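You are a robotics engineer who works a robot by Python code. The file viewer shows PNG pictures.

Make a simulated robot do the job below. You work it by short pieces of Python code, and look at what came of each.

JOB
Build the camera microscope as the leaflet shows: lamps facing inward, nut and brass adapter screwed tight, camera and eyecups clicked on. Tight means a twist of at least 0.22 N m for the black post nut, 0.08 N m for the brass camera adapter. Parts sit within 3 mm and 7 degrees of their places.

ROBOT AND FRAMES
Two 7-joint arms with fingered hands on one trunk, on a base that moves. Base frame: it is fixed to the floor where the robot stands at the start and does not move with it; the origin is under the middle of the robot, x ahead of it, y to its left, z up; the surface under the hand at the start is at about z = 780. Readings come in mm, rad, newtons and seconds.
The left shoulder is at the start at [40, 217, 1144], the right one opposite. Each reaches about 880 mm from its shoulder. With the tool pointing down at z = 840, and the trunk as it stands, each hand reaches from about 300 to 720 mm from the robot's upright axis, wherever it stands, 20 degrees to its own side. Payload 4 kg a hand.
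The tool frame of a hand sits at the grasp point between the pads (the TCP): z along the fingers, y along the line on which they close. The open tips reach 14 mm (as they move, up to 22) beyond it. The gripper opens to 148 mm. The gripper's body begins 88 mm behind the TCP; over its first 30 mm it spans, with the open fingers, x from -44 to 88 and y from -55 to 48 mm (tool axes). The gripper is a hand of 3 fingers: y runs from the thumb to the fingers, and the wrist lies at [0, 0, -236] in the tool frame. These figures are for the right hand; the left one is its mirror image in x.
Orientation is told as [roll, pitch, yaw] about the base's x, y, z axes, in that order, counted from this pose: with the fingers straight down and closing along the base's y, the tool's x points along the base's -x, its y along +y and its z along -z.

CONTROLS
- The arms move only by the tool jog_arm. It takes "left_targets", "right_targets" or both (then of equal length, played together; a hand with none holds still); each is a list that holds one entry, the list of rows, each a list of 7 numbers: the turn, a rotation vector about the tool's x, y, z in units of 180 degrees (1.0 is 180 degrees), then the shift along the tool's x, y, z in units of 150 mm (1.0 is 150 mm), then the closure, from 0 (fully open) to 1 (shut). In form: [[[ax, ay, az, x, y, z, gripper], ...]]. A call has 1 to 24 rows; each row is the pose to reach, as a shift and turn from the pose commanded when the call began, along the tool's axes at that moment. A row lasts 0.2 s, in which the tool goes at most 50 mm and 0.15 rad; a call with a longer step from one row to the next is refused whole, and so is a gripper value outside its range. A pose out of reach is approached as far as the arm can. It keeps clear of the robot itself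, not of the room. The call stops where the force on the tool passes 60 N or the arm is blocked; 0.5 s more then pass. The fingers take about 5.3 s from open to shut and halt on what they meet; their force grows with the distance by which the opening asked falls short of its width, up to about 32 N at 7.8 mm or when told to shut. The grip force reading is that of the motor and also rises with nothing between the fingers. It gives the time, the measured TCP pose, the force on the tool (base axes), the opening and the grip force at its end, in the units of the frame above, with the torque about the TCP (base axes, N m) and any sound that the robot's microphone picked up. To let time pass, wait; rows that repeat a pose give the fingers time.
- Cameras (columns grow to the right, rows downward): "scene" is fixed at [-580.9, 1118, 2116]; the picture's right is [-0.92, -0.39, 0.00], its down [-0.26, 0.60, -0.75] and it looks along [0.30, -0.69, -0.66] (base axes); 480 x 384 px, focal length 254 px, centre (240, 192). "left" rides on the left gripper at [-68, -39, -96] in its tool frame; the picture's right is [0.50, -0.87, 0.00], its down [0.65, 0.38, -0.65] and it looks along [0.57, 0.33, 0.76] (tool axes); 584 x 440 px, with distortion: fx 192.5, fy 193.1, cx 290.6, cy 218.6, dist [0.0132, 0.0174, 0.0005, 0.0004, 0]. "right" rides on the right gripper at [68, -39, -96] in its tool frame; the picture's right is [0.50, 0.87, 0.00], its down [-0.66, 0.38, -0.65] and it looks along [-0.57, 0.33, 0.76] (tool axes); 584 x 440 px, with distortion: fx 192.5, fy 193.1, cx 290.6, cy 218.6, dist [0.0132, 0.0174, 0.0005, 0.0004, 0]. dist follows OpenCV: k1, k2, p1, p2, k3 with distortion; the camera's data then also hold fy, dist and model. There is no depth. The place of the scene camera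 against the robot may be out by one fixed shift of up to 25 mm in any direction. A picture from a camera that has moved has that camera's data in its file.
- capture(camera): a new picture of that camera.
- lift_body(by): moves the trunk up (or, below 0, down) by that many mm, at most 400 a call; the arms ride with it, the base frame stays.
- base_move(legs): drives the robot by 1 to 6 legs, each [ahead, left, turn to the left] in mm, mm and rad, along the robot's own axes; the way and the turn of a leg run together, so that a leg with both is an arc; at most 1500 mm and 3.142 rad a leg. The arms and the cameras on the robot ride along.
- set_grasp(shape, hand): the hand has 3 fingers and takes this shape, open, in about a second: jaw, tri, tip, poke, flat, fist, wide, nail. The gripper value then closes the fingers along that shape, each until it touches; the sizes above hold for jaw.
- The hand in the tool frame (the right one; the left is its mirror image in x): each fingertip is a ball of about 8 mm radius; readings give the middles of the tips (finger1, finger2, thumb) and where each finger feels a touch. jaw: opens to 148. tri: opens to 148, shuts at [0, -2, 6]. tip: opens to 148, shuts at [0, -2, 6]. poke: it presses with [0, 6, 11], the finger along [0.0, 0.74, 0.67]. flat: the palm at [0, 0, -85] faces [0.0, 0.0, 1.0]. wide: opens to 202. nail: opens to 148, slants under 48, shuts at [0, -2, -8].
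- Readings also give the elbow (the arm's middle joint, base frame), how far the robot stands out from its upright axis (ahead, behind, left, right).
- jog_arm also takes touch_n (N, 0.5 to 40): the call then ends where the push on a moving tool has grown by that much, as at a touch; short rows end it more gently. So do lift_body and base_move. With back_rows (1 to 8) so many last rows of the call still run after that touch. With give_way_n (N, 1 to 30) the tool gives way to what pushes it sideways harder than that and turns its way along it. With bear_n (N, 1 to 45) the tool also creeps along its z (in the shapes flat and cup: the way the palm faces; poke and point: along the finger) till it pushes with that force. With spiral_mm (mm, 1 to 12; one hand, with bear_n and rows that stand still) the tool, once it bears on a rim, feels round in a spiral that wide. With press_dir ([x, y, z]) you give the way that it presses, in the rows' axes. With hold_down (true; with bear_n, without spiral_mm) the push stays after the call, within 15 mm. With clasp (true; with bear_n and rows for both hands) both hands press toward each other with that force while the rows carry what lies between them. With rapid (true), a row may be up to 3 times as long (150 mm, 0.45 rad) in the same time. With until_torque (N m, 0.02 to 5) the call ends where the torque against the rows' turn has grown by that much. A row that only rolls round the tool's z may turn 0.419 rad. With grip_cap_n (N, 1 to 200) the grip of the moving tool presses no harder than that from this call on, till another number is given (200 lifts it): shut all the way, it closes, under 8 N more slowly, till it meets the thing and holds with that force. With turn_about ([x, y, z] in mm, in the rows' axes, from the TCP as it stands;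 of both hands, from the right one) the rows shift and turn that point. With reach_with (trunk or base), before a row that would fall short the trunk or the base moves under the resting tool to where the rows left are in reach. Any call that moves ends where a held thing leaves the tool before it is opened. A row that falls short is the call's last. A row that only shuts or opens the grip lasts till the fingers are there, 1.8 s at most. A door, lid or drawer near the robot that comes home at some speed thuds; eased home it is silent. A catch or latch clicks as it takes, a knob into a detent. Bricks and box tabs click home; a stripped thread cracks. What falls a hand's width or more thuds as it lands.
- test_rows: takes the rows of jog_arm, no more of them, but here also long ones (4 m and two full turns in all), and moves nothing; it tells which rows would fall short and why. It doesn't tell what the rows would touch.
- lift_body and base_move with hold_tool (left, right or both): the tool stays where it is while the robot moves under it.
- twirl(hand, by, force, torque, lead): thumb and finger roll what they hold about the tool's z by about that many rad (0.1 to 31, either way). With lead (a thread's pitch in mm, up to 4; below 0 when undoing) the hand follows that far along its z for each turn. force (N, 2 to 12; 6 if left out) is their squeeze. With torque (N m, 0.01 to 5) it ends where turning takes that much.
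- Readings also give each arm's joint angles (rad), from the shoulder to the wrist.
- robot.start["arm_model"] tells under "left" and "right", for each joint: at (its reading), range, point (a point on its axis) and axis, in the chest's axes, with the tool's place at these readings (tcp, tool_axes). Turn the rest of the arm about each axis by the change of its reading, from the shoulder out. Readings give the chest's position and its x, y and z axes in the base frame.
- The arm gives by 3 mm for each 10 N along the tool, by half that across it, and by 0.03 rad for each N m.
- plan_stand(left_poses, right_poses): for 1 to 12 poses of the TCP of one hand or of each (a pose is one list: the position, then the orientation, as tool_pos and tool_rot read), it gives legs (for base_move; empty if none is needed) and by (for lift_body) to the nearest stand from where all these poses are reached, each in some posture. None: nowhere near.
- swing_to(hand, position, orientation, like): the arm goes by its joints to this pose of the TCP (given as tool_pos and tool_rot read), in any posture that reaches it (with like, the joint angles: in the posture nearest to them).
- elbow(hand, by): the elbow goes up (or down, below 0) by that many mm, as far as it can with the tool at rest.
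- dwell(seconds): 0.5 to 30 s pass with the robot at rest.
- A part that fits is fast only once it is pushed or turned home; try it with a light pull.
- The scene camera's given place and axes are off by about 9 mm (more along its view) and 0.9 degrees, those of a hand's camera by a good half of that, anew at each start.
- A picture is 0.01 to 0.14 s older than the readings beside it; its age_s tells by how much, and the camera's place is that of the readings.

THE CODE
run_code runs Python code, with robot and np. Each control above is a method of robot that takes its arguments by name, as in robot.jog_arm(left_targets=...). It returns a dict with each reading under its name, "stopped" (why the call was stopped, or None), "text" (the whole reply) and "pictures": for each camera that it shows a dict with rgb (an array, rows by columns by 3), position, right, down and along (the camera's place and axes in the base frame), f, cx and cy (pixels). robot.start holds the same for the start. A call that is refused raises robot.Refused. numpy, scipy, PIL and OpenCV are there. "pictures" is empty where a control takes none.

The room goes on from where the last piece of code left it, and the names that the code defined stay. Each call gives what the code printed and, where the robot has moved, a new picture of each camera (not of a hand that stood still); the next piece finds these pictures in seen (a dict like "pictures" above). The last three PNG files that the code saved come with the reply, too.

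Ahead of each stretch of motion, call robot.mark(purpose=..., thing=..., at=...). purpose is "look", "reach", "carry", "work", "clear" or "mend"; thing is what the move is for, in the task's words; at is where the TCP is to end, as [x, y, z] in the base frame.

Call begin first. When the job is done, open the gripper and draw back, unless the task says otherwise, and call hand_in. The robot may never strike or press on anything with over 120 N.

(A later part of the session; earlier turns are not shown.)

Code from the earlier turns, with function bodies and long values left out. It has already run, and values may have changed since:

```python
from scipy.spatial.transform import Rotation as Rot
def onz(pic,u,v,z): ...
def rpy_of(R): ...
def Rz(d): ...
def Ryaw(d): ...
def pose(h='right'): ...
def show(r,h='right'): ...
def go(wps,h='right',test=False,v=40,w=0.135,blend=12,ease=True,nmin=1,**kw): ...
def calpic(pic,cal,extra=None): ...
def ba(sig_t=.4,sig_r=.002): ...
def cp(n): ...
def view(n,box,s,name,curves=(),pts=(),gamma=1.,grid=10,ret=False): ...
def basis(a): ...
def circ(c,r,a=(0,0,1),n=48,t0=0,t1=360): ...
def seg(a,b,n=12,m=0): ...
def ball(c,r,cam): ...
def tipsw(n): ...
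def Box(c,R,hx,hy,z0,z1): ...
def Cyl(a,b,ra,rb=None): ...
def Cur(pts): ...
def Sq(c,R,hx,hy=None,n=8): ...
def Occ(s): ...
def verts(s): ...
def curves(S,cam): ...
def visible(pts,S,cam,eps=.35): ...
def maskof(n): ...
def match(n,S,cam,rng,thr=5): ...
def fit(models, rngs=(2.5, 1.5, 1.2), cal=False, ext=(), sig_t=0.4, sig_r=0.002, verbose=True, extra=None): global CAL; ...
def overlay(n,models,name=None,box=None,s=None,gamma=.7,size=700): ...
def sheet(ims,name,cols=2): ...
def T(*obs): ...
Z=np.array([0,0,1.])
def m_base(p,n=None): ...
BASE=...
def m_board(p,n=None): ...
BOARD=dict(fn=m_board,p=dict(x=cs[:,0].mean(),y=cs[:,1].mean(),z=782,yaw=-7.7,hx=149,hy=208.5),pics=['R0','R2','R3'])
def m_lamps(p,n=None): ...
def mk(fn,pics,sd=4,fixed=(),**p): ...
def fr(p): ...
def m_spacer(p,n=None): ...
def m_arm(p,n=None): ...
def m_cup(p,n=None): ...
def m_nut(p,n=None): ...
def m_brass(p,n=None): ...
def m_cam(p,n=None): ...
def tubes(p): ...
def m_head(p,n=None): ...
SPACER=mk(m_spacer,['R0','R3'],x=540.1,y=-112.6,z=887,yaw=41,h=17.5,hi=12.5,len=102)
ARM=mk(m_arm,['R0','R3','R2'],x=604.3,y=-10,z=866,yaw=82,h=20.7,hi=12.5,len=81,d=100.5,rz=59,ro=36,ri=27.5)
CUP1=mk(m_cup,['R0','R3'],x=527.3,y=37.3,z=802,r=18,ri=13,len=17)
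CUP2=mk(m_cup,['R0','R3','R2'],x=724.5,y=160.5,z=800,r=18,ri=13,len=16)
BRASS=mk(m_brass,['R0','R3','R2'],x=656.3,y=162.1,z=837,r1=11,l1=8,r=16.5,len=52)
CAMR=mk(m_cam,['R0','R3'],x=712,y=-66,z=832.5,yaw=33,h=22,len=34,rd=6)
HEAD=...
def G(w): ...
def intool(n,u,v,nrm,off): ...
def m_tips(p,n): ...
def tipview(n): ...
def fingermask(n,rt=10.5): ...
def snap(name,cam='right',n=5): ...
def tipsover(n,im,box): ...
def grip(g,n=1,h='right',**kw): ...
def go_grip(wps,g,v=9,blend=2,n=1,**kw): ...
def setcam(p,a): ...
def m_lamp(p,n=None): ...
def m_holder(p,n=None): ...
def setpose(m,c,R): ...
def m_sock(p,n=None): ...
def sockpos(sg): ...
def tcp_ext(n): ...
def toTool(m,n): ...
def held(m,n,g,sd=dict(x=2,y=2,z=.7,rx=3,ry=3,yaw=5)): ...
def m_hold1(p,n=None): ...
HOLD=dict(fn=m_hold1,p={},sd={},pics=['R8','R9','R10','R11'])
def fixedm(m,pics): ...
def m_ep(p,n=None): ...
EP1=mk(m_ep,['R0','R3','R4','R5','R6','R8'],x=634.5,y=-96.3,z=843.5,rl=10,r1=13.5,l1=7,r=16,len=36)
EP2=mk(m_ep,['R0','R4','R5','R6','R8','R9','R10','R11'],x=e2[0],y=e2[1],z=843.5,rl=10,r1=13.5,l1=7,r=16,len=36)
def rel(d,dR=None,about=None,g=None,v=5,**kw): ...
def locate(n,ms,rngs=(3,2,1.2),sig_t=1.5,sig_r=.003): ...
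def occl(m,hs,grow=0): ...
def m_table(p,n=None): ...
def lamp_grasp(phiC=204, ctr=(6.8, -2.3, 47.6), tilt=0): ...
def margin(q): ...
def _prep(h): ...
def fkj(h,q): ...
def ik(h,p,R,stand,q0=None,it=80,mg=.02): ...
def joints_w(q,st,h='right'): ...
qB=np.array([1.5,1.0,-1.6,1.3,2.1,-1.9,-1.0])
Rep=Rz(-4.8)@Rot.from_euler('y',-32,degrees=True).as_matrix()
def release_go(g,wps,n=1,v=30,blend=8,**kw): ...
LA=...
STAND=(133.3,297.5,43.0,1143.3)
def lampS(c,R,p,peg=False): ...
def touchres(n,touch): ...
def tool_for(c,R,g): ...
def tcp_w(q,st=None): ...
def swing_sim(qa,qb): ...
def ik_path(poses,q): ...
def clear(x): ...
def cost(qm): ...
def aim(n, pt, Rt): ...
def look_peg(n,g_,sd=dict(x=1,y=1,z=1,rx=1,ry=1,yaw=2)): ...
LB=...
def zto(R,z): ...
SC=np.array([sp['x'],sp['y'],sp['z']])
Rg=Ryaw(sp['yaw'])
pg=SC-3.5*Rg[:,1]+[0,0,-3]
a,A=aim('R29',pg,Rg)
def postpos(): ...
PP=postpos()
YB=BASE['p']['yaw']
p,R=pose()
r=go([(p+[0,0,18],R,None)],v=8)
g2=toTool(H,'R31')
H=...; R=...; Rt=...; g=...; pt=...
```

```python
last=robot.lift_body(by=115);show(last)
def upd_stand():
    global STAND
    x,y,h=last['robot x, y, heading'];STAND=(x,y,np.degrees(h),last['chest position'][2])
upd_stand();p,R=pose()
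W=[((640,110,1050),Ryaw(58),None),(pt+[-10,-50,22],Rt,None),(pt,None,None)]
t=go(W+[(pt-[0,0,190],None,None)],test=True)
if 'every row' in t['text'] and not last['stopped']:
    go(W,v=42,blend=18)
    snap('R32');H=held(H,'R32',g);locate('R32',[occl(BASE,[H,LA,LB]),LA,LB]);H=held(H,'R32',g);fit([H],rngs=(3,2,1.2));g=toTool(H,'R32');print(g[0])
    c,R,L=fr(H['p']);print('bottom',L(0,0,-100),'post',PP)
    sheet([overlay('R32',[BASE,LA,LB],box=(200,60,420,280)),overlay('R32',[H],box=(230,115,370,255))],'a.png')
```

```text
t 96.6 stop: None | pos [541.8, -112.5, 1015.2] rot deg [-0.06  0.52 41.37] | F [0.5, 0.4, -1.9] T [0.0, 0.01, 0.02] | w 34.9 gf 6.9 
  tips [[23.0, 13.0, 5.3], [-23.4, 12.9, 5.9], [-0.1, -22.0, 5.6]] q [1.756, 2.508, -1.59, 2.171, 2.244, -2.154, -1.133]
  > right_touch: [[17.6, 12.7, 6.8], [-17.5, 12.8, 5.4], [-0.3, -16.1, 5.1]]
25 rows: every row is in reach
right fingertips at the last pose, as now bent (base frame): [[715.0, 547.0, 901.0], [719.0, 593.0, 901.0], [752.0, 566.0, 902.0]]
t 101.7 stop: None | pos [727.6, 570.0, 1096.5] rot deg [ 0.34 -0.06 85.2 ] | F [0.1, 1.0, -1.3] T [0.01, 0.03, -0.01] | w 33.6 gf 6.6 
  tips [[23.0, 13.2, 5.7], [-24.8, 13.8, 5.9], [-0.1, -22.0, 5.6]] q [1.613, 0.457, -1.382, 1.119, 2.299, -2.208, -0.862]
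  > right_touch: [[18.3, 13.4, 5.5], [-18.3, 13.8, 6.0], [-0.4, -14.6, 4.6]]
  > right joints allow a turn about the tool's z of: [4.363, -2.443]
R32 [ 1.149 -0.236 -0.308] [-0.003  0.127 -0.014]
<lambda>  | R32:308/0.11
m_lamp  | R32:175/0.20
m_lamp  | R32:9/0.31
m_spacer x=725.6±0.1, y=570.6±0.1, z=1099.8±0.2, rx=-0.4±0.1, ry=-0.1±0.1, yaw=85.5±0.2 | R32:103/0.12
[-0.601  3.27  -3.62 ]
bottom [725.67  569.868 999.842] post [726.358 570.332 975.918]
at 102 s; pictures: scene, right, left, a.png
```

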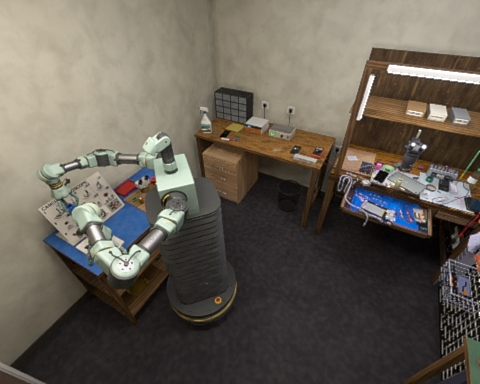

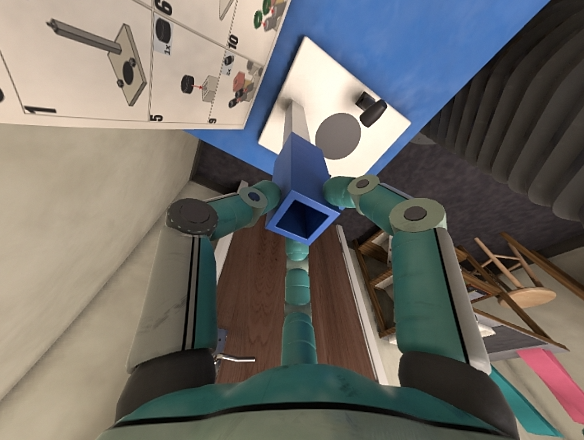

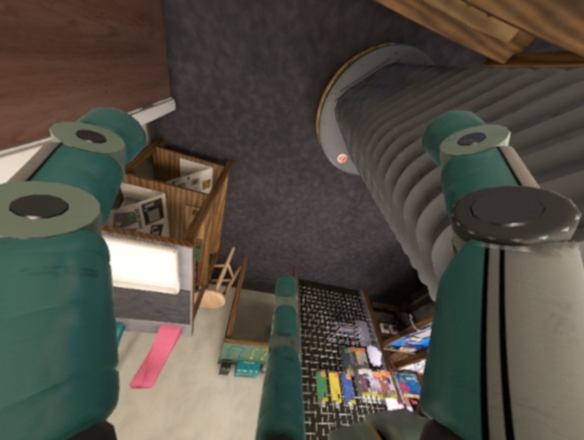

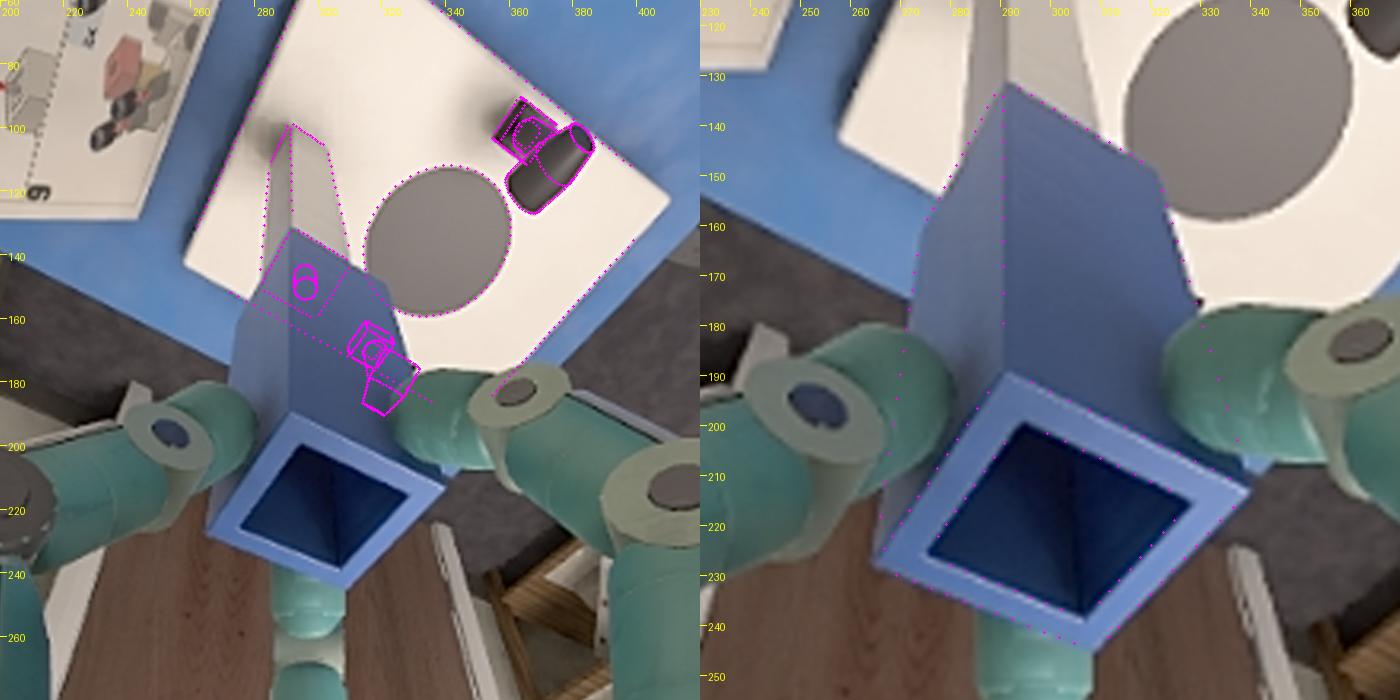

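```python
def look_held(n,H,g,statics,pt=(0,0,0),sd=dict(x=2,y=2,z=.7,rx=3,ry=3,yaw=5),rt=10.5):
    snap(n);H=held(H,n,g);locate(n,[occl(m,[H]+[o for o in statics if o is not m and o is not BASE]) for m in statics]);H=held(H,n,g,sd);fingermask(n,rt);fit([H],rngs=(3,2,1.2));g=toTool(H,n)
    c,R,L=fr(H['p']);print('in hand',g[0],'point',L(*pt));return H,g,L(*pt)
rel([.7,.5,-21],v=7)
H,g,b=look_held('R33',H,g,[BASE,LA],(0,0,-100));print(PP-b)
```

```text
t 103.2 stop: None | pos [729.3, 568.3, 1076.9] rot deg [ 0.46 -0.17 85.26] | F [-0.3, 0.8, -0.7] T [0.0, 0.0, 0.0] | w 34.5 gf 6.8 
  tips [[23.0, 13.2, 5.7], [-24.8, 13.8, 5.9], [-0.1, -22.0, 5.6]] q [1.573, 0.461, -1.37, 1.127, 2.25, -2.175, -0.885]
  > right_touch: [[18.1, 14.2, 5.5], [-18.7, 14.1, 6.3], [0.4, -14.9, 4.1]]
  > right joints allow a turn about the tool's z of: [4.538, -2.443]
camera place differs by [ 0.642 -3.502  0.579]
R33 [ 0.992  1.158 -0.305] [-0.104  0.086 -0.085]
<lambda>  | R33:288/0.20
<lambda>  | R33:172/0.20
m_spacer x=727.3±0.1, y=570.1±0.1, z=1080.5±0.2, rx=-0.0±0.1, ry=0.2±0.1, yaw=85.4±0.2 | R33:107/0.16
in hand [-0.406  3.109 -3.85 ] point [726.87  570.074 980.474]
[-0.512  0.257 -4.557]
at 103 s; pictures: scene, right
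```

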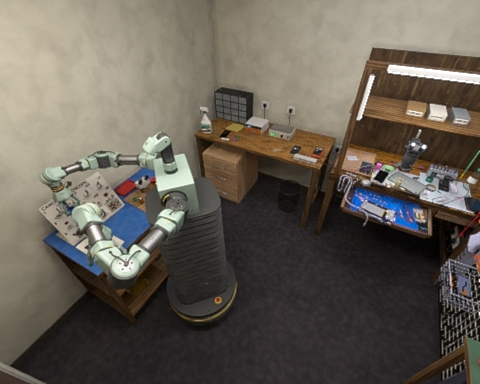

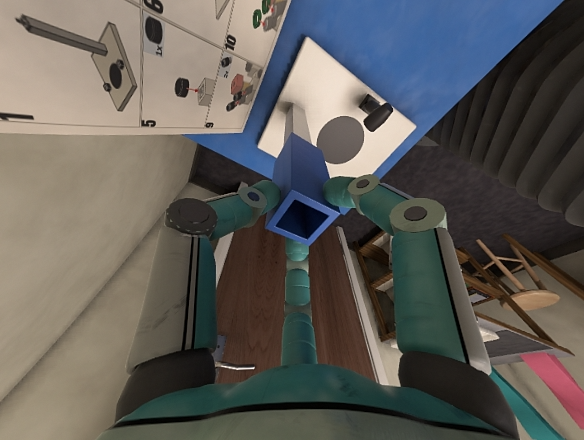

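```python
p,R=pose();d=np.array([-.45,.25,0])
r=go([(p+d+[0,0,-2],R,None),(p+d+[0,0,-24],R,None)],v=3.5,blend=0,touch_n=3)
H,g,b=look_held('R34',H,g,[BASE,LA],(0,0,-100));print(PP-b)
```

```text
t 105.5 stop: None | pos [727.2, 569.7, 1052.5] rot deg [ 0.4  -0.11 85.14] | F [0.2, 0.3, -1.2] T [0.02, -0.01, 0.02] | w 34.5 gf 6.6 
  tips [[23.0, 13.2, 5.7], [-24.8, 13.8, 5.9], [-0.1, -22.0, 5.6]] q [1.524, 0.463, -1.36, 1.141, 2.19, -2.131, -0.904]
  > right_touch: [[18.7, 14.3, 5.9], [-18.3, 13.7, 6.1], [0.1, -14.8, 4.8]]
  > right joints allow a turn about the tool's z of: [4.538, -2.443]
camera place differs by [ 0.408 -3.365 -0.112]
R34 [ 1.645  1.192 -0.878] [-0.12   0.138 -0.031]
<lambda>  | R34:283/0.21
<lambda>  | R34:173/0.17
m_spacer x=725.7±0.1, y=571.6±0.1, z=1055.5±0.2, rx=-0.1±0.1, ry=0.0±0.1, yaw=85.5±0.2 | R34:102/0.10
in hand [-0.391  3.178 -3.856] point [725.737 571.42  955.508]
[ 0.62  -1.088 20.41 ]
at 105 s; pictures: scene, right
```

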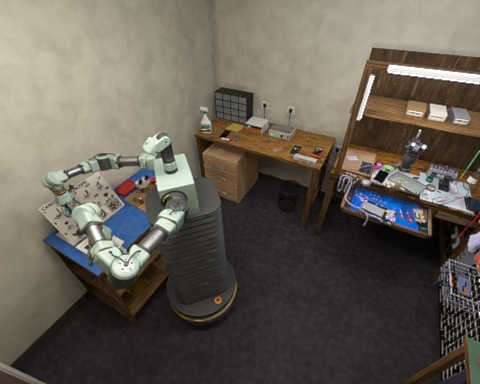

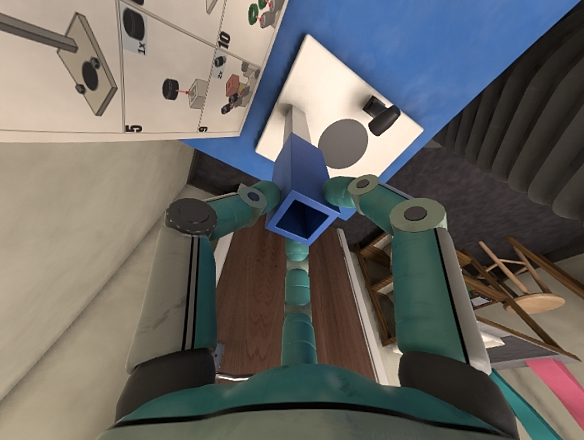

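```python
rel([.3,-.5,-145],v=17)
H,g,b=look_held('R35',H,g,[BASE,LA],(0,0,-100));print(tcp_ext('R35')[0])
overlay('R35',[BASE,H],'a.png',box=(200,90,420,400),size=900)
```

```text
t 108.0 stop: None | pos [729.6, 569.8, 908.5] rot deg [ 0.4  -0.11 85.14] | F [-1.4, -1.1, 0.7] T [-0.04, 0.0, 0.02] | w 35.2 gf 7.2 
  tips [[24.2, 14.5, 5.5], [-22.6, 14.3, 5.8], [-0.1, -22.0, 5.6]] q [1.26, 0.421, -1.306, 1.044, 1.857, -1.866, -1.121]
  > right_touch: [[18.2, 13.6, 5.6], [-17.7, 13.7, 5.9], [0.6, -16.0, 5.0]]
  > right joints allow a turn about the tool's z of: [4.538, -1.92]
camera place differs by [-0.092 -3.165 -0.112]
R35 [ 0.505  0.919 -0.868] [-0.251  0.015 -0.052]
<lambda>  | R35:263/0.28
<lambda>  | R35:165/0.22
m_spacer x=726.3±0.1, y=571.3±0.2, z=911.4±0.3, rx=-0.2±0.1, ry=-0.1±0.1, yaw=84.5±0.2 | R35:91/0.19
in hand [-0.281  3.902 -3.736] point [726.486 570.931 811.395]
[730.105 570.719 907.632]
at 108 s; pictures: scene, right, a.png
```

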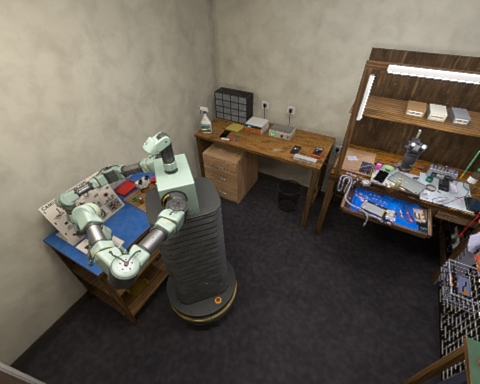

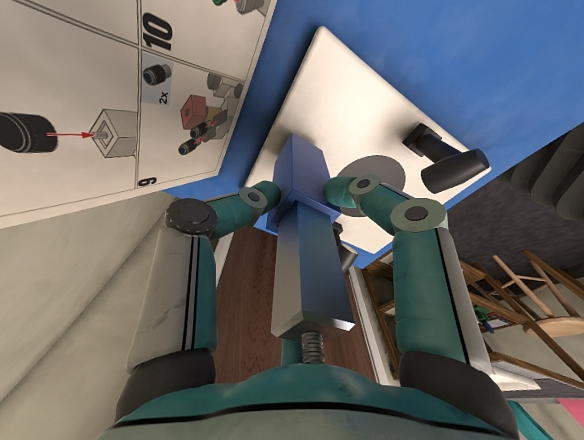

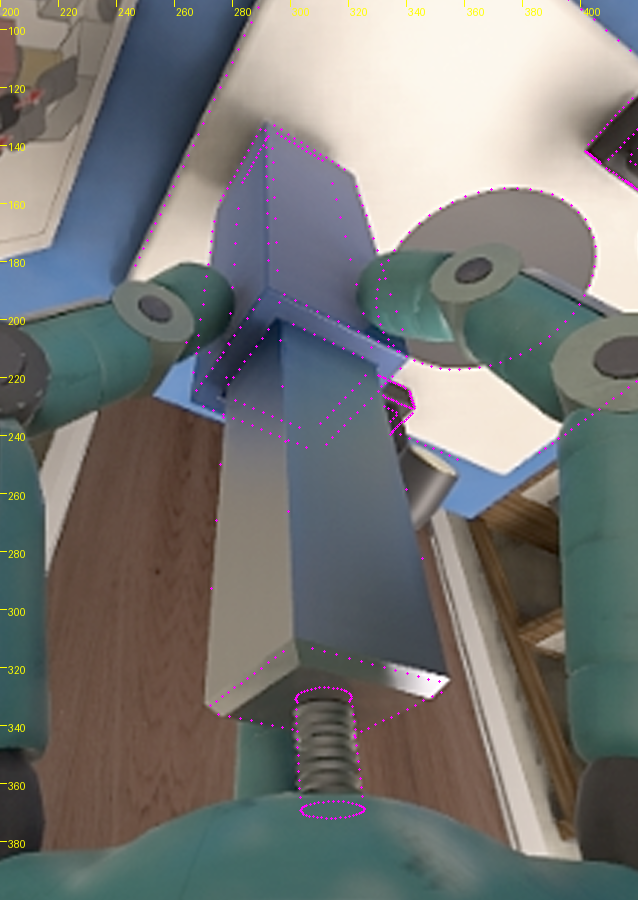

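```python
rel([-.4,-.3,-14],v=2,touch_n=3.5)
H,g,b=look_held('R36',H,g,[BASE,LA],(0,0,-100));print(tcp_ext('R36')[0])
view('R35',(285,315,345,375),14,'a.png',gamma=.8)
```

```text
t 110.0 stop: stopped in row 7 (right hand): the force on the tool changed by as much as was asked; the commanded pose now lies on the row's line, as far along as the tool got | pos [729.1, 570.4, 900.6] rot deg [ 0.4   0.   85.14] | F [-0.7, -0.4, 0.7] T [-0.02, 0.03, 0.02] | w 35.3 gf 7.3 
  tips [[23.6, 14.9, 5.5], [-23.5, 14.3, 5.7], [-0.1, -22.0, 5.6]] q [1.25, 0.419, -1.304, 1.04, 1.845, -1.852, -1.129]
  > right_touch: [[18.2, 13.5, 6.3], [-17.8, 15.0, 5.7], [0.2, -15.0, 4.4]]
  > right joints allow a turn about the tool's z of: [4.538, -1.92]
  > stopped in row 7 (right hand): the force on the tool changed by as much as was asked; the commanded pose now lies on the row's line, as far along as the tool got
camera place differs by [ 1.225 -3.275 -0.173]
R36 [ 0.674 -0.683 -0.213] [-0.132  0.127 -0.064]
<lambda>  | R36:254/0.31
<lambda>  | R36:160/0.21
m_spacer x=726.3±0.1, y=570.6±0.2, z=904.0±0.3, rx=-0.4±0.1, ry=0.0±0.1, yaw=84.7±0.2 | R36:87/0.17
in hand [-0.601  3.621 -3.574] point [726.219 569.975 803.994]
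[729.774 569.717 900.387]
at 110 s; pictures: scene, right, a.png
```

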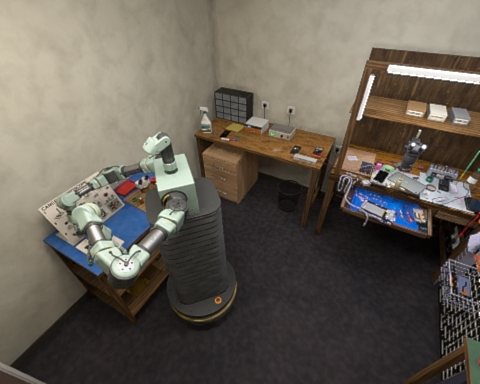

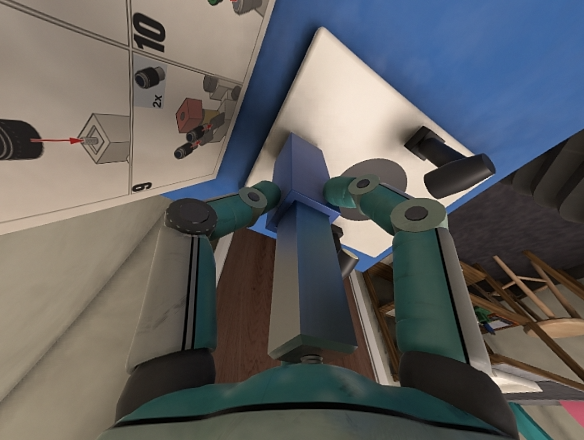

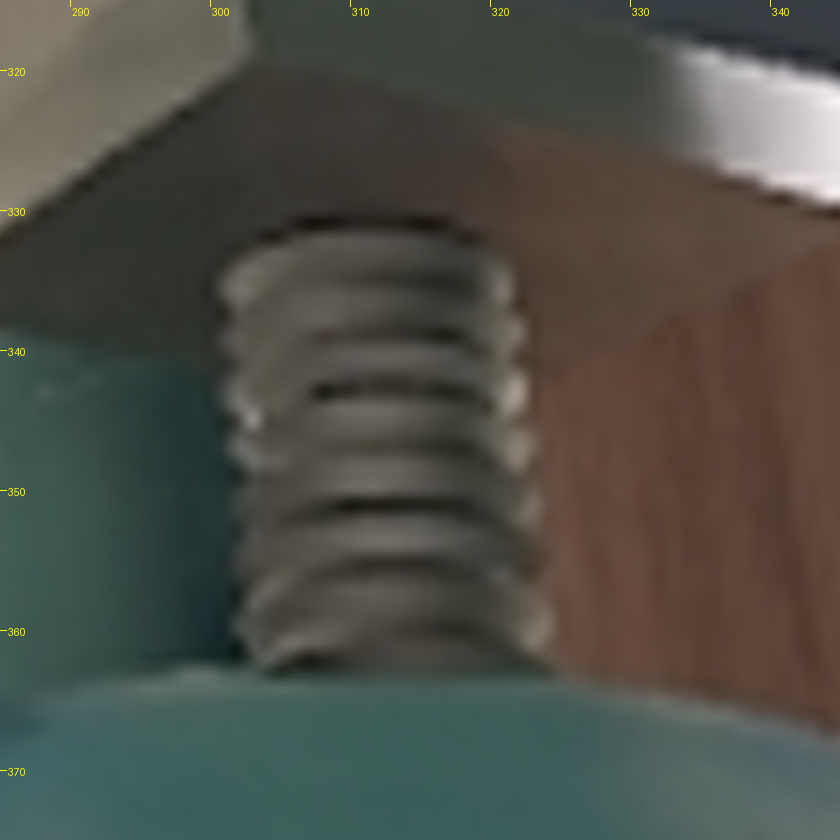

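```python
p,R=pose()
robot.mark(purpose="clear",thing="blue spacer",at=[727,570,1020])
release_go(G(62),[(p+[-2,0,120],R,None)],v=32)
snap('R37')
SP=dict(fn=m_spacer,p=dict(SPACER['p'],x=PP[0],y=PP[1],z=898.2,yaw=YB,rx=0,ry=0),pics=['R37'],sd=dict(x=2,y=2,z=3,yaw=3))
locate('R37',[occl(BASE,[SP,LA,LB]),LA]);fit([SP],rngs=(3,2,1.2))
def m_arm2(p,n=None):
    c,R,L=fr(p); a=R@Z
    S=[Box(c,R,p['h'],p['h'],-p['len'],0)]+Sq(c,R,p['hi'])+[Cyl(L(p['d'],0,-p['len']),L(p['d'],0,-p['rz']),p['ro']),Cur(circ(L(p['d'],0,-p['rz']),p['ri'],a))]
    S+=[Box(L((20+p['b1'])/2,0,0),R,(p['b1']-20)/2,p['bw'],-p['len'],-p['bz']),Occ(Box(L(58,0,0),R,10,19,-p['len'],-p['rz']+1))]
    for sg in (1,-1): S+=[Cyl(L(p['kx'],sg*p['k0'],-p['kz']),L(p['kx'],sg*p['k1'],-p['kz']),p['kr'])]
    return S
c,R,L=fr(ARM['p'])
for o in ((('R3',295.2,100.8),('R0',308.8,218.2)),(('R3',298.3,128.7),('R0',299.8,226.6))): print(R.T@(T(*o)[0]-c))
print(R.T@(onz(cp('R3'),284,78,815)-c),R.T@(onz(cp('R0'),307,206.5,815)-c),R.T@(onz(cp('R0'),307,206.5,825)-c))
overlay('R37',[BASE,SP,LA,LB],'a.png',box=(220,60,440,280),size=900)
```

```text
t 112.7 stop: None | pos [729.0, 568.3, 1021.3] rot deg [ 0.23 -0.23 85.14] | F [-0.1, -0.8, 0.2] T [0.0, -0.02, 0.02] | w 62.1 gf 0.0 
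  tips [[34.6, 19.0, 6.3], [-34.1, 20.0, 5.8], [-0.8, -38.7, 6.6]] q [1.452, 0.464, -1.326, 1.143, 2.108, -2.091, -0.935]
  > right joints allow a turn about the tool's z of: [4.538, -2.443]
camera place differs by [ 0.307 -4.631  0.965]
R37 [ 0.958  1.051 -1.627] [-0.09   0.272 -0.111]
<lambda>  | R37:460/0.29
m_lamp  | R37:179/0.20
m_spacer x=725.1±0.2, y=570.1±0.2, z=896.6±1.0, yaw=-5.1±0.4 | R37:109/0.17
[ 49.609  15.547 -30.963]
[ 49.997 -16.08  -30.963]
[ 38.977  37.184 -51.063] [ 36.469  26.547 -51.063] [ 31.008  31.969 -41.063]
at 113 s; pictures: scene, right, a.png
```

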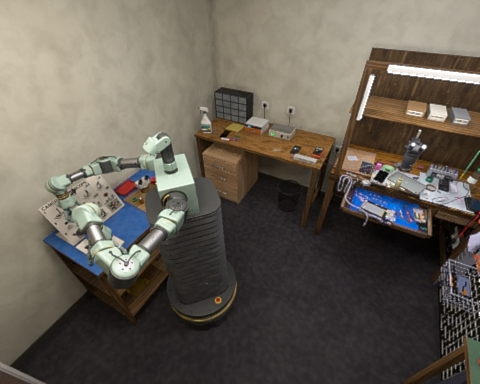

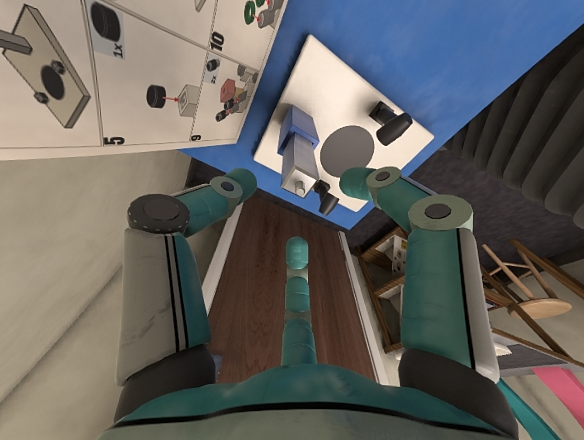

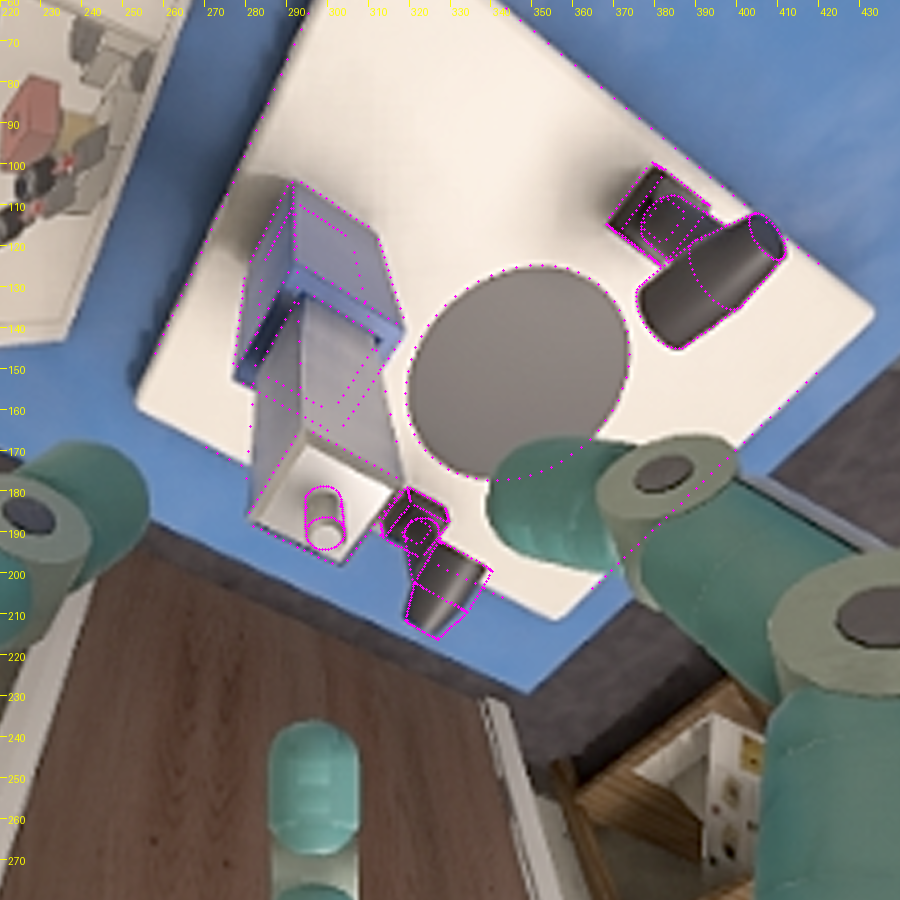

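```python
SP['p'].update(x=PP[0],y=PP[1],z=898.2,yaw=YB)
ARM2=dict(fn=m_arm2,p=dict(ARM['p'],b1=50,bw=16,bz=31,kx=36,k0=22,k1=36,kz=46,kr=13),pics=['R0','R3'],sd=dict(b1=3,bw=3,bz=3,kx=3,k0=3,k1=3,kz=3,kr=3));fit([ARM2],rngs=(3,2,1.2))
c,R,L=fr(ARM['p']);Rg=Ryaw(ARM['p']['yaw']-30);pg=L(20,0,-37.5+6);print(pg)
W=[((670,430,1005),Ryaw(78),G(76)),((625,110,950),Ryaw(58),None),(pg+[0,0,52],Rg,None)]
t=go(W+[(pg,None,None)],test=True)
if 'every row' in t['text']:
    robot.mark(purpose="reach",thing="focus arm",at=pg.tolist())
    go(W,v=45,blend=20)
    snap('R38');locate('R38',[BOARD,CAMR,EP1,ARM,CUP1,BRASS,CUP2])
    tipsover('R38',overlay('R38',[BOARD,CAMR,EP1,ARM2,CUP1,HEAD,BRASS],box=(100,40,500,340),size=1400),(100,40,500,340)).save('a.png')
```

```text
m_arm2 b1=50.0±0.2, bw=15.8±0.1, bz=30.9±0.4, kx=38.1±0.1, k0=23.8±0.1, k1=37.7±0.1, kz=51.5±0.3, kr=13.6±0.1 | R0:388/0.10 R3:438/0.12
[608.894  11.994 834.563]
19 rows: every row is in reach
right fingertips at the last pose, as now bent (base frame): [[569.0, -3.0, 829.0], [610.0, 51.0, 829.0], [636.0, -12.0, 829.0]]
t 117.6 stop: None | pos [602.6, 12.1, 886.2] rot deg [ 0.06  0.11 52.14] | F [-0.3, -0.1, 0.5] T [0.02, 0.0, 0.01] | w 75.3 gf 0.1 
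  tips [[39.2, 23.4, 5.4], [-39.0, 22.9, 6.6], [-0.5, -45.7, 6.1]] q [1.096, 1.955, -1.855, 2.192, 1.527, -1.035, -1.126]
  > right joints allow a turn about the tool's z of: [4.014, -1.745]
R38 [ 1.519 -0.945 -0.364] [ 0.108 -0.07   0.028]
m_board  | R38:63/0.13
m_cam  | R38:98/0.58
m_ep  | R38:76/0.28
m_arm  | R38:206/0.15
m_cup  | R38:29/0.28
m_brass  | R38:129/0.21
m_cup  | R38:127/0.21
at 118 s; pictures: scene, right, a.png
```

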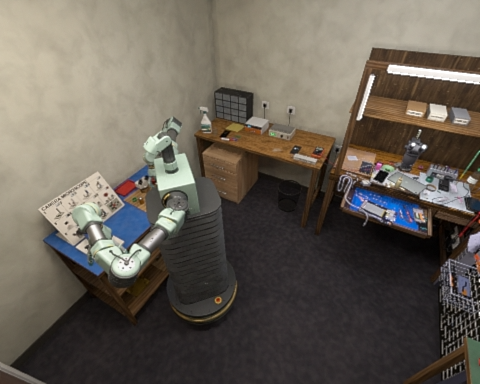

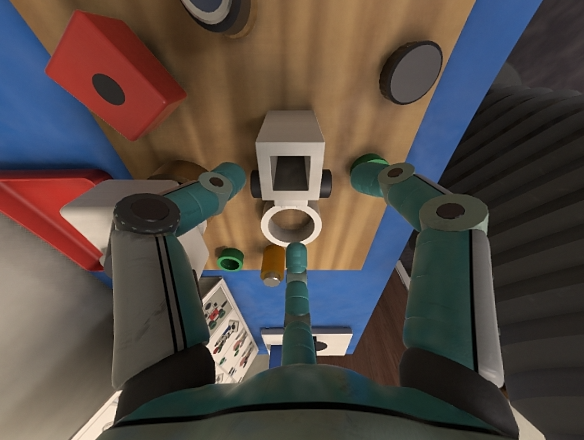

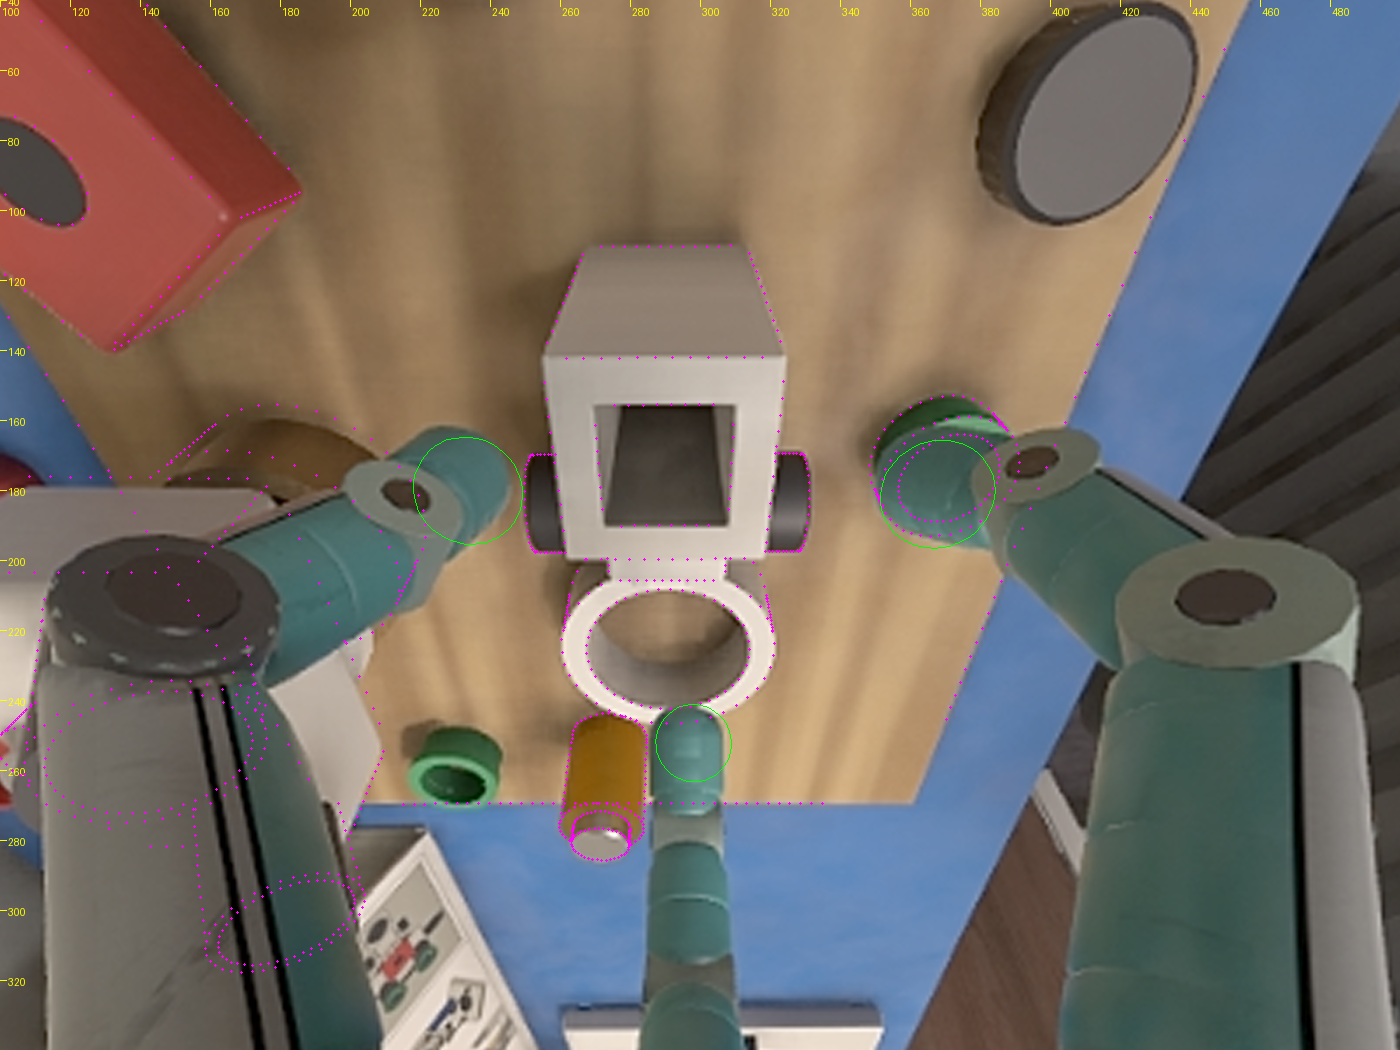

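```python
a,A=aim('R38',pg,Rg)
go([(a+[0,0,40],A,None),(a+[0,0,14],A,None)],v=14,blend=3)
snap('R39');locate('R39',[BOARD,CAMR,EP1,ARM,CUP1,BRASS,CUP2]);print(tcp_ext('R39')[0]-pg)
a,A=aim('R39',pg,Rg)
go([(a-[0,0,1],A,None)],v=4,touch_n=2.5)
snap('R40');locate('R40',[BOARD,CAMR,EP1,ARM,CUP1,CUP2]);print(tcp_ext('R40')[0]-pg)
```

```text
t 119.1 stop: None | pos [610.6, 12.9, 850.1] rot deg [ 0.06  0.11 52.14] | F [0.3, -0.6, 0.1] T [0.01, -0.01, 0.03] | w 75.3 gf 0.0 
  tips [[39.2, 23.4, 5.4], [-39.0, 22.9, 6.6], [-0.5, -45.7, 6.1]] q [1.086, 1.866, -1.946, 2.114, 1.429, -0.922, -1.107]
  > right joints allow a turn about the tool's z of: [4.014, -1.92]
camera place differs by [-0.01  -3.327  0.901]
R39 [ 0.067 -0.439 -0.17 ] [ 0.069 -0.119  0.083]
m_board  | R39:54/0.19
m_cam  | R39:57/0.43
m_ep  | R39:28/0.45
m_arm  | R39:184/0.12
m_cup  | R39:19/0.20
m_brass  | R39:91/0.22
m_cup  | R39:127/0.17
[ 1.773  0.467 15.367]
t 120.8 stop: None | pos [607.5, 12.2, 833.3] rot deg [ 0.    0.06 52.77] | F [0.1, 0.5, -0.2] T [0.03, 0.02, -0.02] | w 75.3 gf 0.0 
  tips [[39.2, 23.4, 5.4], [-38.7, 21.2, 6.4], [-0.5, -45.7, 6.1]] q [1.075, 1.831, -1.993, 2.089, 1.368, -0.862, -1.093]
  > right_touch: [-, [-34.5, 25.2, 12.0], -]
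  > right joints allow a turn about the tool's z of: [4.014, -1.92]
camera place differs by [-0.379 -2.673  0.77 ]
R40 [ 0.611 -0.479  0.507] [ 0.111  0.013 -0.09 ]
m_board  | R40:45/0.12
m_cam  | R40:39/0.57
m_ep  | R40:21/0.31
m_arm  | R40:147/0.19
m_cup  | R40:44/0.21
m_cup  | R40:106/0.21
[-0.783 -0.273 -0.756]
at 121 s; pictures: scene, right
```

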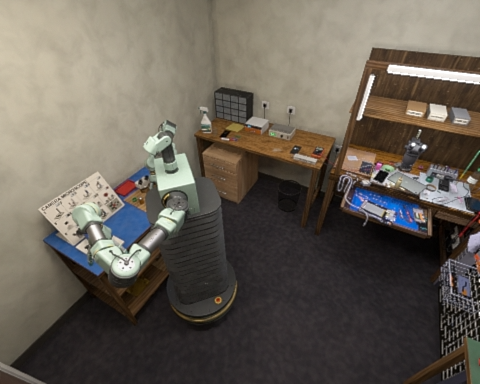

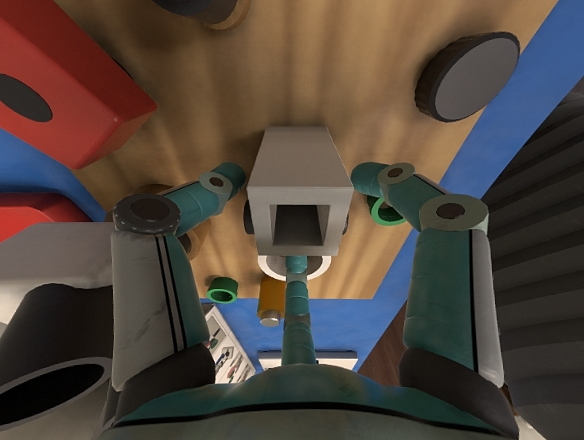

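```python
p,R=pose()
go_grip([(p+[.7,.2,1.8],R,None)],1,n=2,v=2,grip_cap_n=14)
snap('R41');locate('R41',[BOARD,CAMR,EP1,CUP1,CUP2])
H=dict(fn=m_arm2,p=dict(ARM2['p'],rx=0,ry=0),pics=['R41'],sd=dict(x=3,y=3,z=.5,rx=1,ry=1,yaw=5));fit([H],rngs=(4,3,2,1.2));g=toTool(H,'R41');print(g[0])
print([np.round(g[1].T@(np.array(x)-g[0]),1) for x in last['right_touch'] if x is not None])
```

```text
t 123.9 stop: None | pos [608.8, 12.0, 833.8] rot deg [ 0.    0.06 52.77] | F [0.2, 0.9, 0.4] T [-0.02, -0.01, -0.02] | w 45.4 gf 13.9 
  tips [[24.8, 16.4, 5.0], [-25.0, 14.4, 5.1], [0.7, -30.1, 5.7]] q [1.108, 1.836, -2.007, 2.089, 1.386, -0.885, -1.1]
  > right_mean force: [0.3, 0.61, -0.05]
  > right_touch: [[21.8, 12.1, 6.5], [-20.3, 11.1, 3.9], [3.3, -25.0, 4.9]]
  > right joints allow a turn about the tool's z of: [4.014, -1.92]
camera place differs by [-0.779 -3.973 -0.43 ]
R41 [ 0.69  -0.076  0.403] [ 0.067 -0.004  0.008]
m_board  | R41:44/0.13
m_cam  | R41:47/0.53
m_ep  | R41:22/0.51
m_cup  | R41:10/0.35
m_cup  | R41:87/0.10
m_arm2 x=606.4±0.1, y=-6.5±0.1, z=866.3±0.1, rx=-1.6±0.1, ry=0.5±0.2, yaw=81.9±0.2 | R41:101/0.28
[ 16.508  -8.676 -32.136]
[array([  6.6,  20.6, -38.5]), array([ 42.8,  -0.8, -34.8]), array([  4.7, -20.8, -36.8])]
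at 124 s; pictures: scene, right
```

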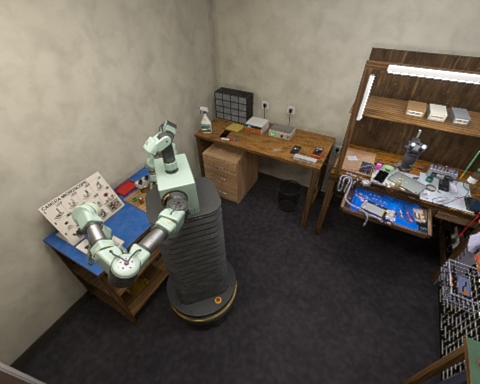

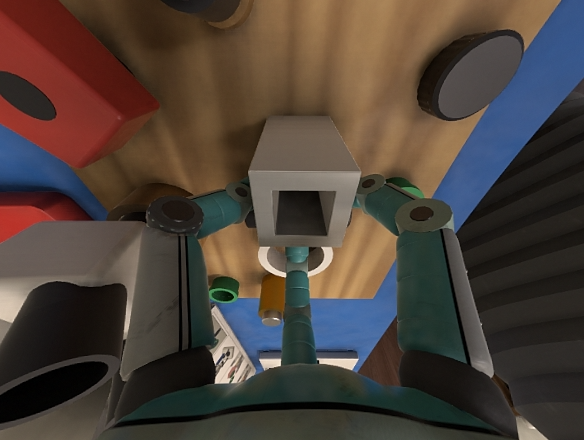

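```python
c,R,L=fr(ARM['p']);c2=L(-6.5,0,0)
H=dict(fn=m_arm2,p=dict(ARM2['p'],rx=0,ry=0,x=c2[0],y=c2[1]),pics=['R41'],sd=dict(x=3,y=3,z=.5,rx=1,ry=1,yaw=5));fit([H],rngs=(4,3,2,1.2));g=toTool(H,'R41');print(g[0])
print([np.round(g[1].T@(np.array(x)-g[0]),1) for x in last['right_touch'] if x is not None])
im0=overlay('R41',[H],box=(210,105,390,285))
robot.mark(purpose="carry",thing="focus arm",at=[706,572,946])
p,R=pose();r=go([(p+[0,0,16],R,None)],v=6)
H,g,b=look_held('R42',H,g,[BOARD,CAMR,EP1,CUP1,CUP2],(0,0,-80))
sheet([im0,overlay('R42',[H],box=(210,105,390,285))],'a.png')
```

```text
m_arm2 x=605.3±0.0, y=-14.3±0.0, z=866.1±0.1, rx=0.1±0.0, ry=-0.0±0.1, yaw=82.2±0.0 | R41:171/0.13
[ 23.381 -12.537 -31.884]
[array([ 13.4,  20.7, -38.4]), array([ 49.6,  -0.8, -35.9]), array([ 11.3, -20.7, -36.8])]
t 125.5 stop: None | pos [608.6, 13.4, 850.6] rot deg [ 0.    0.06 52.77] | F [0.3, -0.2, -3.8] T [-0.01, 0.03, -0.02] | w 46.5 gf 14.1 
  tips [[27.5, 14.2, 6.3], [-23.1, 14.2, 4.1], [1.3, -31.5, 5.0]] q [1.098, 1.873, -1.95, 2.122, 1.433, -0.935, -1.112]
  > right_touch: [[23.5, 8.9, 5.7], [-18.3, 11.0, 4.2], [3.3, -27.2, 5.3]]
  > right joints allow a turn about the tool's z of: [4.014, -1.92]
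camera place differs by [-1.679 -1.973 -0.43 ]
R42 [ 0.876 -0.83   0.206] [0.107 0.027 0.003]
<lambda>  | R42:44/0.09
<lambda>  | R42:59/0.47
<lambda>  | R42:26/0.25
<lambda>  | R42:4/0.61
<lambda>  | R42:111/0.19
m_arm2 x=606.9±0.0, y=-15.5±0.0, z=882.4±0.1, rx=0.4±0.0, ry=0.0±0.1, yaw=84.6±0.0 | R42:175/0.16
in hand [ 23.911 -14.849 -31.62 ] point [606.798 -14.876 802.402]
at 126 s; pictures: scene, right, a.png
```

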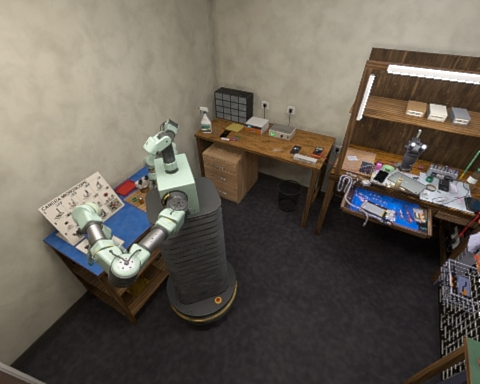

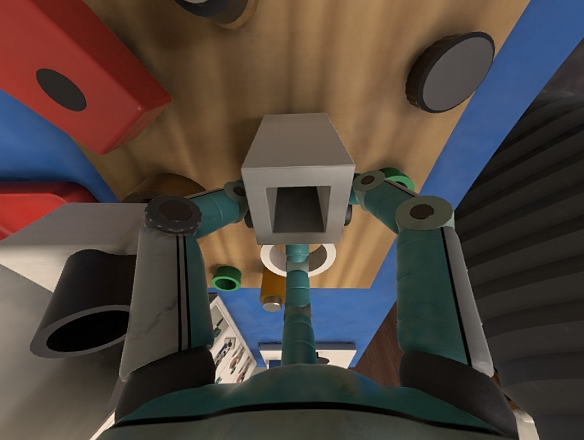

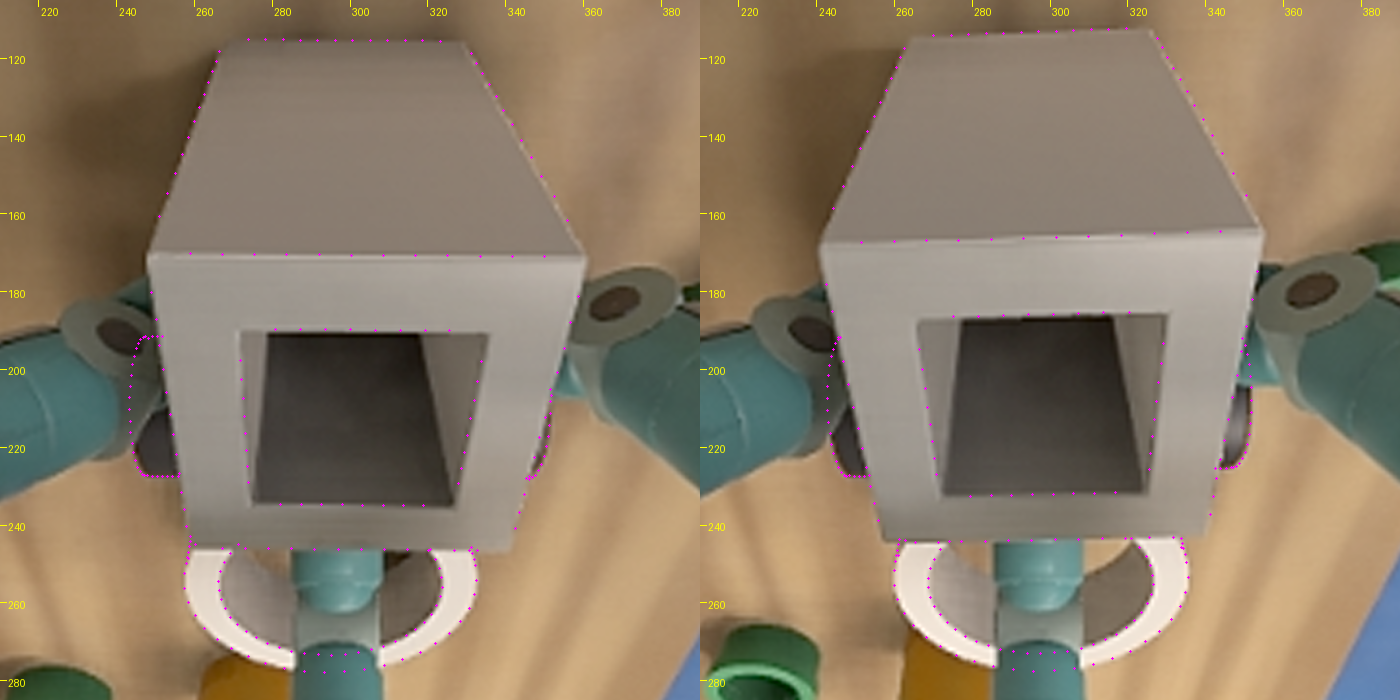

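```python
p,R=pose();r=go([(p+[0,0,14],R,None)],v=6)
H,g,b=look_held('R43',H,g,[BOARD,CAMR,EP1,CUP1,CUP2],(0,0,-80))
pt,Rt=tool_for(PP+[0,0,80+24],Rz(YB+180),g);print(pt,np.degrees(rpy_of(Rt)))
p,R=pose()
W=[(p+[-3,10,85],R,None),((625,150,1010),Ryaw(75),None),(pt+[-15,-70,15],Rt,None),(pt,None,None)]
t=go(W+[(pt-[0,0,104],None,None)],test=True)
```

```text
t 127.0 stop: None | pos [607.6, 10.9, 865.0] rot deg [ 0.    0.06 52.77] | F [0.7, -0.5, -3.2] T [-0.04, 0.0, 0.03] | w 46.3 gf 14.0 
  tips [[27.5, 14.2, 6.3], [-24.9, 13.1, 4.7], [1.3, -31.5, 5.0]] q [1.087, 1.906, -1.901, 2.149, 1.477, -0.974, -1.127]
  > right_touch: [[24.7, 9.1, 5.7], [-18.6, 10.3, 5.6], [4.4, -27.0, 5.1]]
  > right joints allow a turn about the tool's z of: [4.014, -1.92]
camera place differs by [-0.879 -3.573 -0.23 ]
R43 [1.347 0.46  0.117] [ 0.061  0.054 -0.076]
<lambda>  | R43:49/0.15
<lambda>  | R43:92/0.50
<lambda>  | R43:51/0.29
<lambda>  | R43:18/0.37
<lambda>  | R43:128/0.28
m_arm2 x=606.7±0.0, y=-15.3±0.1, z=897.1±0.1, rx=-1.7±0.0, ry=0.3±0.1, yaw=84.6±0.1 | R43:162/0.18
in hand [ 22.583 -14.31  -31.995] point [606.315 -17.616 817.143]
[ 698.769  572.444 1048.727] [  0.877  -1.45  143.289]
22 rows: every row is in reach
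right fingertips at the last pose, as now bent (base frame): [[714.0, 547.0, 937.0], [674.0, 578.0, 940.0], [720.0, 599.0, 938.0]]
at 127 s; pictures: scene, right
```

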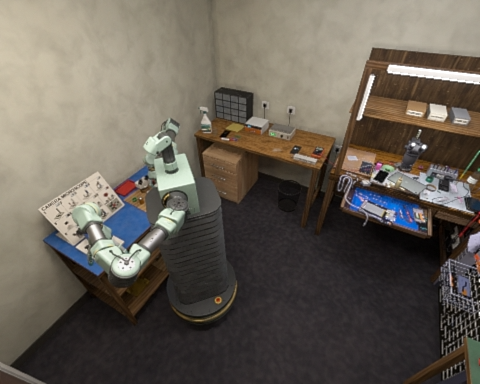

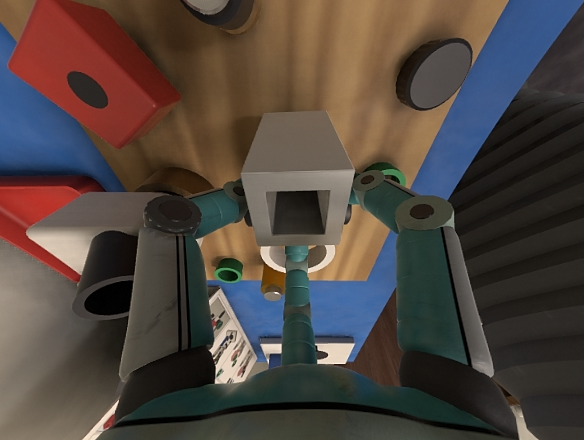

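```python
print([np.round(g[1].T@(np.array(x)-g[0]),1) for x in last['right_touch'] if x is not None])
last=robot.dwell(seconds=2);show(last)
H,g,b=look_held('R44',H,g,[BOARD,CAMR,EP1,CUP1,CUP2],(0,0,-80))
print([np.round(g[1].T@(np.array(x)-g[0]),1) for x in last['right_touch'] if x is not None])
```

```text
[array([ 11.7,  21. , -37.4]), array([ 49.1,  -0.9, -36.2]), array([  9.8, -20.4, -36.8])]
t 129.0 stop: None | pos [607.5, 11.0, 865.0] rot deg [ 0.    0.06 52.77] | F [-0.7, -0.2, -4.3] T [-0.02, -0.04, -0.01] | w 46.4 gf 14.1 
  tips [[27.5, 14.2, 6.3], [-24.9, 13.1, 4.7], [1.3, -31.5, 5.0]] q [1.087, 1.906, -1.901, 2.149, 1.477, -0.974, -1.127]
  > right_mean force: [-0.1, -0.03, -3.84]
  > right_touch: [[24.2, 8.9, 6.3], [-19.3, 10.0, 5.2], [3.1, -27.7, 5.5]]
camera place differs by [-0.879 -3.473 -0.23 ]
R44 [1.388 0.43  0.244] [ 0.063  0.071 -0.097]
<lambda>  | R44:48/0.16
<lambda>  | R44:92/0.42
<lambda>  | R44:58/0.27
<lambda>  | R44:18/0.29
<lambda>  | R44:128/0.31
m_arm2 x=606.6±0.0, y=-14.9±0.1, z=897.4±0.1, rx=-2.1±0.0, ry=0.4±0.1, yaw=84.3±0.1 | R44:161/0.15
in hand [ 22.348 -14.124 -32.192] point [606.008 -17.886 817.489]
[array([ 12. ,  20.5, -38.1]), array([ 49.5,  -1.4, -35.5]), array([ 10.7, -21.7, -37.3])]
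at 129 s; pictures: scene
```

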